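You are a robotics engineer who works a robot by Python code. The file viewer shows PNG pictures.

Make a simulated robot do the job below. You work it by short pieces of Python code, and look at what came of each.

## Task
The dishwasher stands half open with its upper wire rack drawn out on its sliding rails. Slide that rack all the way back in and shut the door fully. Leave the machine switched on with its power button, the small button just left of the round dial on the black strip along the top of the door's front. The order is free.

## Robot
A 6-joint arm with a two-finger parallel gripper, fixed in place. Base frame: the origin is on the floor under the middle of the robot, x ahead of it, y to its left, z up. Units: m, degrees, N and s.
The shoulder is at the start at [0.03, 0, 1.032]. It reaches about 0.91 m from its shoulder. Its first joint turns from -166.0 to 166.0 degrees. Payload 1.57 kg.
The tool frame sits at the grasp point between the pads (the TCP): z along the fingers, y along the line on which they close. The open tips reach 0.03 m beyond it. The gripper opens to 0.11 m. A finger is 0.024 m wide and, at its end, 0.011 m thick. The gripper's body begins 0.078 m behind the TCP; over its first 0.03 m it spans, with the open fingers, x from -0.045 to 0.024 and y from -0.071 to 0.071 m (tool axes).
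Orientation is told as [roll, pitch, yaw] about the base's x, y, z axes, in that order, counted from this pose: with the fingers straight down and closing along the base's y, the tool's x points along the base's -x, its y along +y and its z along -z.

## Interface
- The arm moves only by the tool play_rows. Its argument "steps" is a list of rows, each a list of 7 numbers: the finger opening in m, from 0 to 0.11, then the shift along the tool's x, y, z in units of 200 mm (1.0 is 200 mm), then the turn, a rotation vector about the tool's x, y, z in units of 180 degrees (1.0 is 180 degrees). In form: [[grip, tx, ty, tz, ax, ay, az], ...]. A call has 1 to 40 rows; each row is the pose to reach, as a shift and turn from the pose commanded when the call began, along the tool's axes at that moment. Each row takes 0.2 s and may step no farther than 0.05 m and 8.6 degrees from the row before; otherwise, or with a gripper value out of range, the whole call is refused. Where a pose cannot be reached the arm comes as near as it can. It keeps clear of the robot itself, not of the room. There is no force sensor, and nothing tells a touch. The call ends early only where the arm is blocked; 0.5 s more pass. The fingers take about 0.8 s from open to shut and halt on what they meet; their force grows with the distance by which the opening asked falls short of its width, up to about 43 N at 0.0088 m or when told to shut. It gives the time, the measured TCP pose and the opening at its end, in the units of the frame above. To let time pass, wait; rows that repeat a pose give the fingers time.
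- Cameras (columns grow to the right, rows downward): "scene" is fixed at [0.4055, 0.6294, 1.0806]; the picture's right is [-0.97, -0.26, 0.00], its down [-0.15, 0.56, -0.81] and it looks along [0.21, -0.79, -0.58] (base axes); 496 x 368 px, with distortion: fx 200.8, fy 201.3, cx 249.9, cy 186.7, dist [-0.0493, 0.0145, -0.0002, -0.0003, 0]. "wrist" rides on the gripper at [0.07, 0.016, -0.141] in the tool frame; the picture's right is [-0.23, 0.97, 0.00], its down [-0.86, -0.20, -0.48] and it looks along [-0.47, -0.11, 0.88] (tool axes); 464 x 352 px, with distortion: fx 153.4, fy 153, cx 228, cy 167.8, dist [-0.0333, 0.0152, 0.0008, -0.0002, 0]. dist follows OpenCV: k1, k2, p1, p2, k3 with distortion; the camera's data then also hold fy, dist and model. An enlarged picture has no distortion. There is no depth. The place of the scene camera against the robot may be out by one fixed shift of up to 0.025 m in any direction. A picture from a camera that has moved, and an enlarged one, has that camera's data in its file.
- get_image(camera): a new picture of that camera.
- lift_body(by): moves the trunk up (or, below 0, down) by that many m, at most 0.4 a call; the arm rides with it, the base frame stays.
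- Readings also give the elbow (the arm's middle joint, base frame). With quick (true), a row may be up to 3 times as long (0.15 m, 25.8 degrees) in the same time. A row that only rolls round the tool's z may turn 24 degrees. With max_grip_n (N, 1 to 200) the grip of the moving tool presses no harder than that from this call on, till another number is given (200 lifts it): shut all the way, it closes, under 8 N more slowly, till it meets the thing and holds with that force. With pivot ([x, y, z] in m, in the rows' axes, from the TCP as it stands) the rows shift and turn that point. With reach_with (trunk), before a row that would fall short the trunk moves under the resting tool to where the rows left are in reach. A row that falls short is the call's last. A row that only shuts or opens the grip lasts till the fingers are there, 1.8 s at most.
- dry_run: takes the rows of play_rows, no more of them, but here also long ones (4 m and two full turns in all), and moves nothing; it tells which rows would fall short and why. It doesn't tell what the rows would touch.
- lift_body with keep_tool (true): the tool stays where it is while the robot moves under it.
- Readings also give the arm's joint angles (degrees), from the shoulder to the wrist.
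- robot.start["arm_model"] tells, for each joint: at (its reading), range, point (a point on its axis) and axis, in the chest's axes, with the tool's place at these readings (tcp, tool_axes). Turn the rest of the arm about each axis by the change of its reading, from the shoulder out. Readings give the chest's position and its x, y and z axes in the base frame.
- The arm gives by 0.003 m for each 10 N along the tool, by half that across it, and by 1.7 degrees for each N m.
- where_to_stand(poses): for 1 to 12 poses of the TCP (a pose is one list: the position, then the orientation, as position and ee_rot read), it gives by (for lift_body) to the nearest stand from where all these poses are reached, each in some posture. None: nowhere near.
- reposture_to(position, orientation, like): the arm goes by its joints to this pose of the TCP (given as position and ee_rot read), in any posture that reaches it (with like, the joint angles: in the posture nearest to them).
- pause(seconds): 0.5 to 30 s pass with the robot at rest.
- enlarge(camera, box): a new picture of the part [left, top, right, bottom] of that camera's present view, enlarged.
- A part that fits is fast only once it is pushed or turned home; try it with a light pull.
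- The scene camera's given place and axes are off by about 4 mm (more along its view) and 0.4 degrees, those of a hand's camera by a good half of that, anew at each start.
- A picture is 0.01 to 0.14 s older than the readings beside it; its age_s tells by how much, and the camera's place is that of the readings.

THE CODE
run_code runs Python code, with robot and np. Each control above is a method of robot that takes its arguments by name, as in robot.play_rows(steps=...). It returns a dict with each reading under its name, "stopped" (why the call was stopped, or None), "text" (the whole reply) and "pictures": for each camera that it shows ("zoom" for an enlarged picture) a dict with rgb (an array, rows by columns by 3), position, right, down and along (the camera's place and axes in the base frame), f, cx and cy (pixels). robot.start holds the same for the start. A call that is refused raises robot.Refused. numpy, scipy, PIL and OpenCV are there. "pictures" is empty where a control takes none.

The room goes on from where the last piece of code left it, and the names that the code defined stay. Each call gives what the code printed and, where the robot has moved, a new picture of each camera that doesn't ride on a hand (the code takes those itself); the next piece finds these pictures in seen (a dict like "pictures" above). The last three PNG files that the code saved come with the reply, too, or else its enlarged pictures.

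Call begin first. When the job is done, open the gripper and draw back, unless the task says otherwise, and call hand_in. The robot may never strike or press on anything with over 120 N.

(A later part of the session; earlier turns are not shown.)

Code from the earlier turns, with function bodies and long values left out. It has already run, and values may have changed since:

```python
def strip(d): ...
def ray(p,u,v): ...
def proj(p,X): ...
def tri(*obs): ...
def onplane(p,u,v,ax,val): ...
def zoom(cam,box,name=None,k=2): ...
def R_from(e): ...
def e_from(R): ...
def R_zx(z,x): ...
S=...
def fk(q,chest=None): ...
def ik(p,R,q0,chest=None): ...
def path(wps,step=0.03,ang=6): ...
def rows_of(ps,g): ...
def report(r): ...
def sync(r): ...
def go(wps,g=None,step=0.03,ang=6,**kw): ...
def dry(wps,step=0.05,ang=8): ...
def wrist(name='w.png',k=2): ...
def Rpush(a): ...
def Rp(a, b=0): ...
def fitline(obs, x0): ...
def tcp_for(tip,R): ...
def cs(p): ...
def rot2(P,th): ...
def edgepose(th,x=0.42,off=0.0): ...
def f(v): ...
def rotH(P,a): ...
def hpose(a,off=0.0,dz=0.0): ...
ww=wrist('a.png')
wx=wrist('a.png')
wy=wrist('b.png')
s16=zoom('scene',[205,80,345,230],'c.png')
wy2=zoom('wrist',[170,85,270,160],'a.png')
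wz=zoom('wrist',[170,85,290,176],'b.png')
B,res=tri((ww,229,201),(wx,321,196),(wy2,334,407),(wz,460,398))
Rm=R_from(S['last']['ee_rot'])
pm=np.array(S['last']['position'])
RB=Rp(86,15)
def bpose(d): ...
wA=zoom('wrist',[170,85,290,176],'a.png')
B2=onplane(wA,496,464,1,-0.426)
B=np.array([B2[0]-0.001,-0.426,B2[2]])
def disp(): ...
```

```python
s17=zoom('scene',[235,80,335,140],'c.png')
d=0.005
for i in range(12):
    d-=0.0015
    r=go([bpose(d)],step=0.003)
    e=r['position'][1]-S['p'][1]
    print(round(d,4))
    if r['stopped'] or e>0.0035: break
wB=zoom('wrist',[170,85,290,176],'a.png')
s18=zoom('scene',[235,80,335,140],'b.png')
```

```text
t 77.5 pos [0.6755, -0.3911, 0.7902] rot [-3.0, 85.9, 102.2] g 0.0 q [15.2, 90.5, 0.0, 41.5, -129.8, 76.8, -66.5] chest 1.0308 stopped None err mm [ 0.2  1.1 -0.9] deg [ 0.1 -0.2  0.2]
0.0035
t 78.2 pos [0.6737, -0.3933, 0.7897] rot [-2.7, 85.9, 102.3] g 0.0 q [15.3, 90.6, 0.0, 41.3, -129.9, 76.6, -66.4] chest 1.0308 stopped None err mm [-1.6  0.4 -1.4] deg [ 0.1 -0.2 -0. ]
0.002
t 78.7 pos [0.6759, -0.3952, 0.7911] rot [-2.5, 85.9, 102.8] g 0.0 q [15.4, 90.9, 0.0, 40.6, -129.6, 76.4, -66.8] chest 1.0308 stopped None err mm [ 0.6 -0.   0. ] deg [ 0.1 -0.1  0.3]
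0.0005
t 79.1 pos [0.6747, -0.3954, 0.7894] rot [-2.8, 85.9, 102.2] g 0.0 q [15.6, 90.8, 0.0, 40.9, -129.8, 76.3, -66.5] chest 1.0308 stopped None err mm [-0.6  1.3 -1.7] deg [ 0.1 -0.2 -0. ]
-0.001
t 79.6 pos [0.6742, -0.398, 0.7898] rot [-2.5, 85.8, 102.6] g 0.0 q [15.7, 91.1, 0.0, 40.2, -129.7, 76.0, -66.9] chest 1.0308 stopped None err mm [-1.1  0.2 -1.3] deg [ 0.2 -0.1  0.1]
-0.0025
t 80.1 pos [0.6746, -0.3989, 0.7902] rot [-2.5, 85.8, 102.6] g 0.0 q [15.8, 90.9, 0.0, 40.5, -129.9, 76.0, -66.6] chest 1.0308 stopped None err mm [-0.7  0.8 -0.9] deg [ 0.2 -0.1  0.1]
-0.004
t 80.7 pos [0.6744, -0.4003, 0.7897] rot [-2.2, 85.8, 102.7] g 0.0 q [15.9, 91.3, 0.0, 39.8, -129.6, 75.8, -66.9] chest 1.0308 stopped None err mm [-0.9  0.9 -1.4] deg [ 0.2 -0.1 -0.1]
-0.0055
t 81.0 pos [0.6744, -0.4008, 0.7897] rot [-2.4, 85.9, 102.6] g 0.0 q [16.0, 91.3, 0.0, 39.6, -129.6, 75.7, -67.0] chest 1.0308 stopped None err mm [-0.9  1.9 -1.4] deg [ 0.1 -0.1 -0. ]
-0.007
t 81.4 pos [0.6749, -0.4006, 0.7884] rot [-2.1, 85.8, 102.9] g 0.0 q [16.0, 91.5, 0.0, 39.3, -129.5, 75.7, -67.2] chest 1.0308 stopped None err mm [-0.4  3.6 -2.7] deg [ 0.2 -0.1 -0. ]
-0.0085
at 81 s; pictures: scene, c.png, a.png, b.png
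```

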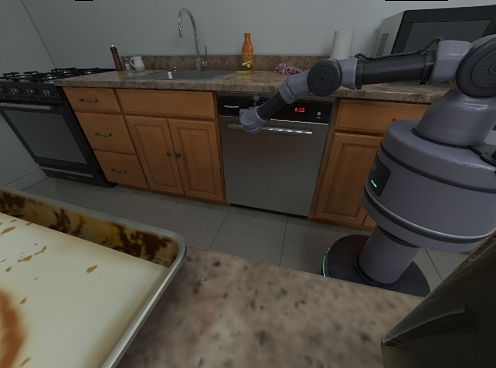

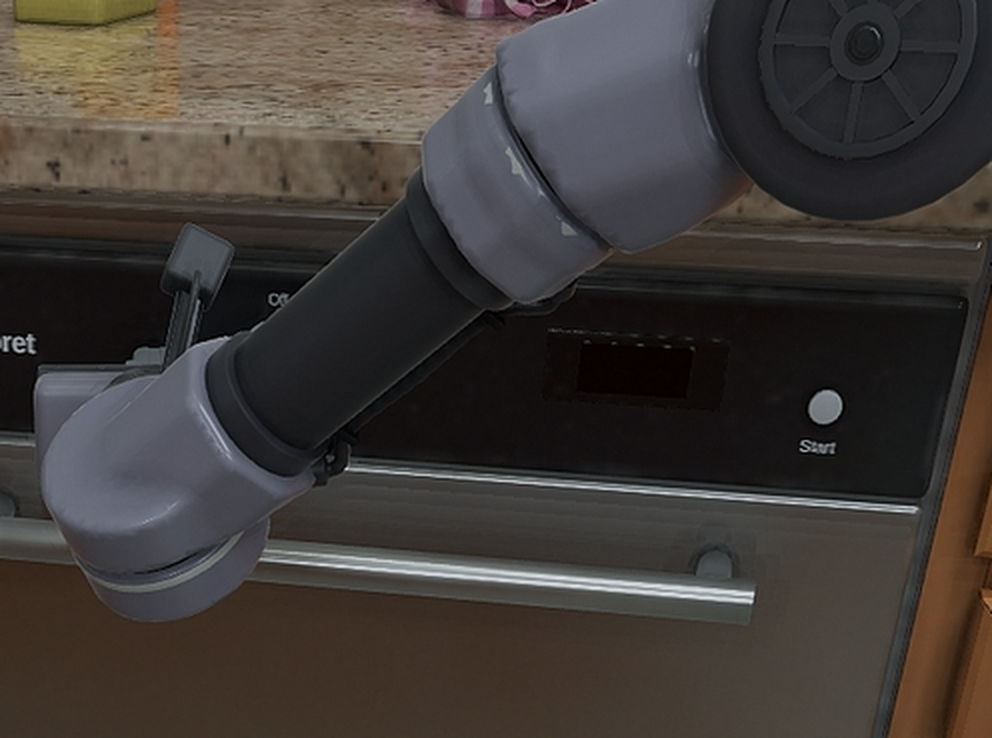

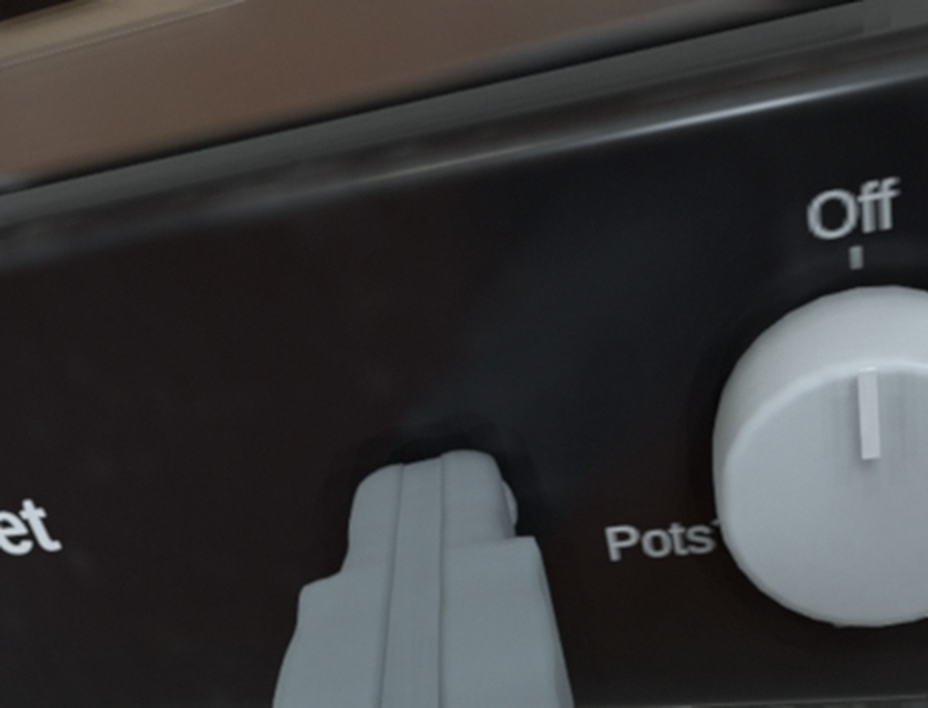

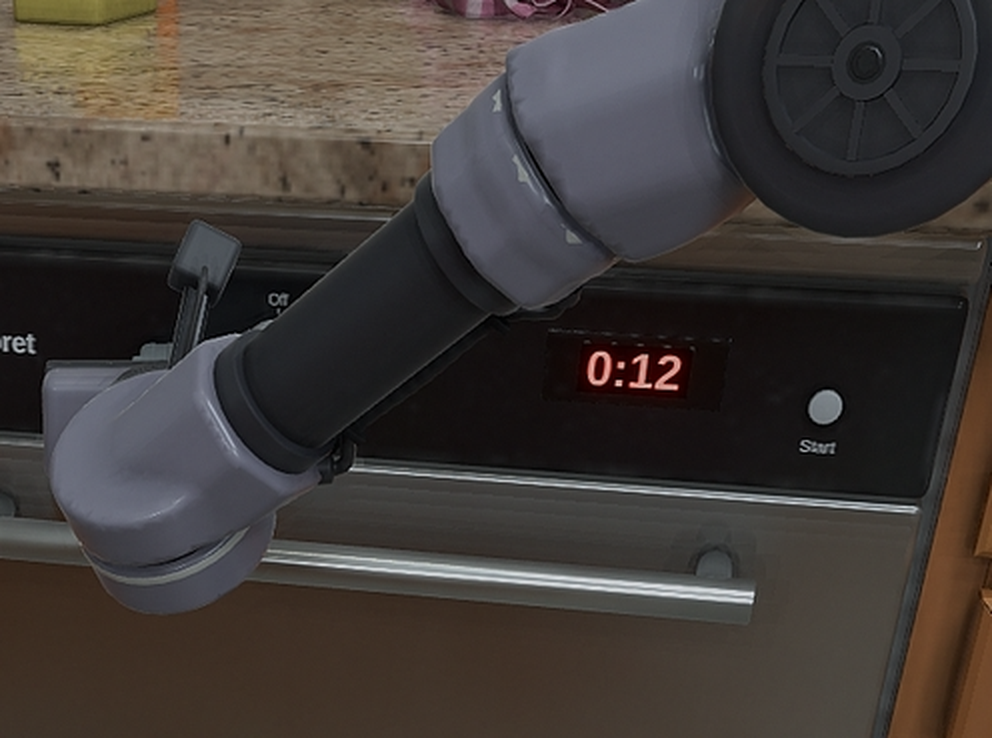

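```python
go([bpose(0.02),bpose(0.08)],step=0.015)
go([([0.56,-0.18,0.82],Rp(80,15))],step=0.025)
go([(S['p'],None)],g=0.11)
robot.pause(seconds=4)
wD=wrist('a.png')
go([([0.47,-0.10,0.90],Rp(35,0))],step=0.025,ang=6)
robot.pause(seconds=3)
s19=zoom('scene',[205,80,345,230],'b.png')
```

```text
t 82.9 pos [0.675, -0.3169, 0.7911] rot [-2.8, 85.9, 102.3] g 0.0 q [8.0, 86.7, 0.0, 50.5, -129.1, 84.7, -65.5] chest 1.0308 stopped None err mm [-0.3 -1.2  0. ] deg [ 0.1 -0.2  0.1]
t 84.8 pos [0.5587, -0.1801, 0.8202] rot [0.8, 79.9, 105.9] g 0.0 q [-6.3, 64.5, 0.0, 95.1, -122.3, 92.6, -48.4] chest 1.0308 stopped None err mm [-1.3 -0.1  0.2] deg [0.1 0.2 0.1]
t 86.0 pos [0.5586, -0.1799, 0.8201] rot [1.0, 79.9, 106.0] g 0.1097 q [-6.3, 64.6, 0.0, 95.0, -122.2, 92.6, -48.5] chest 1.0308 stopped None err mm [-1.4  0.1  0.1] deg [0.  0.2 0. ]
t 92.1 pos [0.4703, -0.1009, 0.8989] rot [-0.2, 35.0, 90.2] g 0.1097 q [-5.1, 29.9, 0.0, 108.6, -62.0, 63.7, -71.3] chest 1.0308 stopped None err mm [ 0.3 -0.9 -1.1] deg [ 0.  -0.2  0.3]
at 95 s; pictures: scene, a.png, b.png
```

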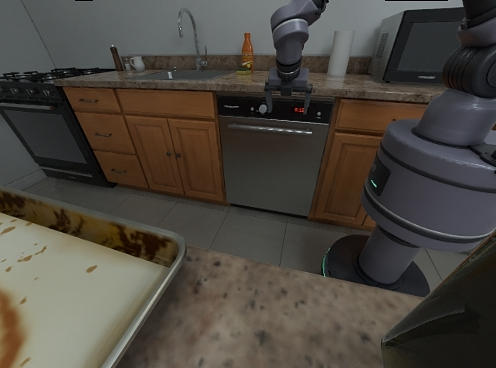

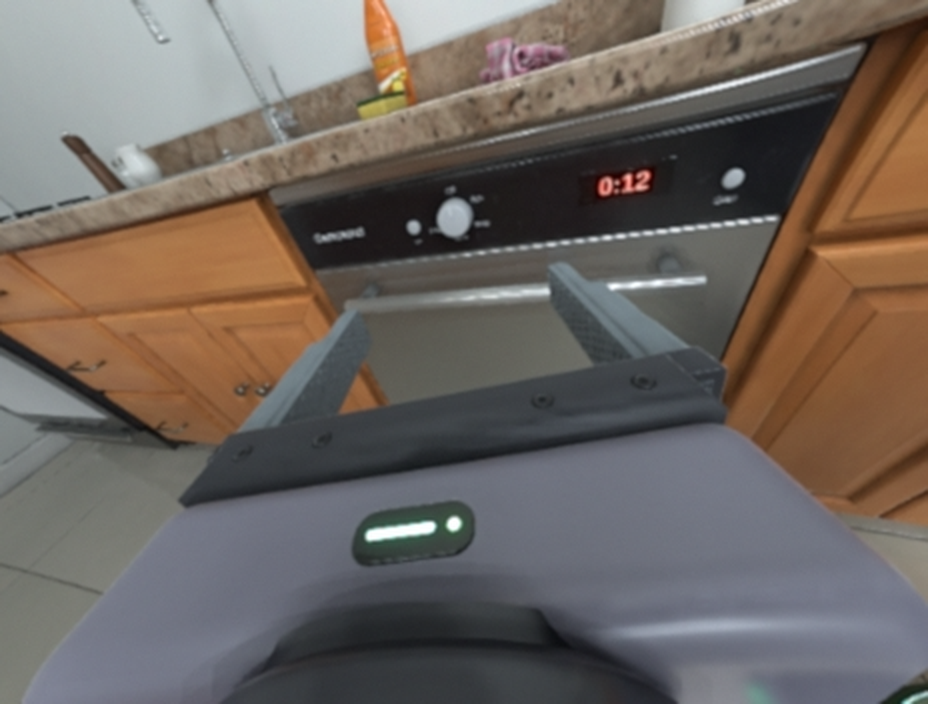

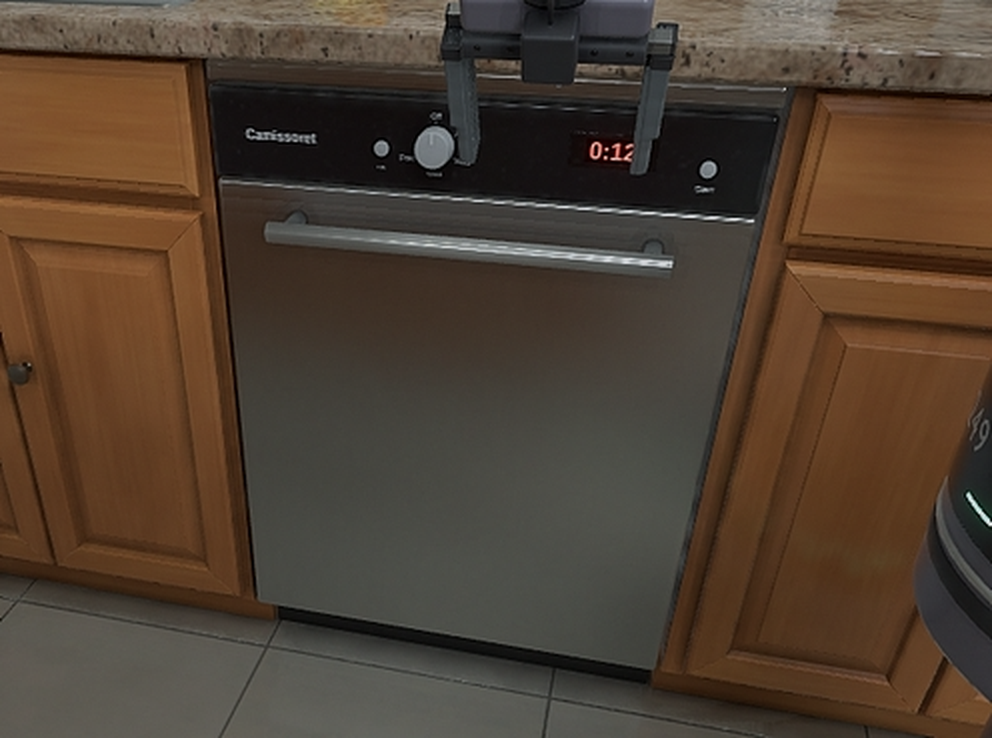

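Request:
hand_in()

```text
Handed in.
```

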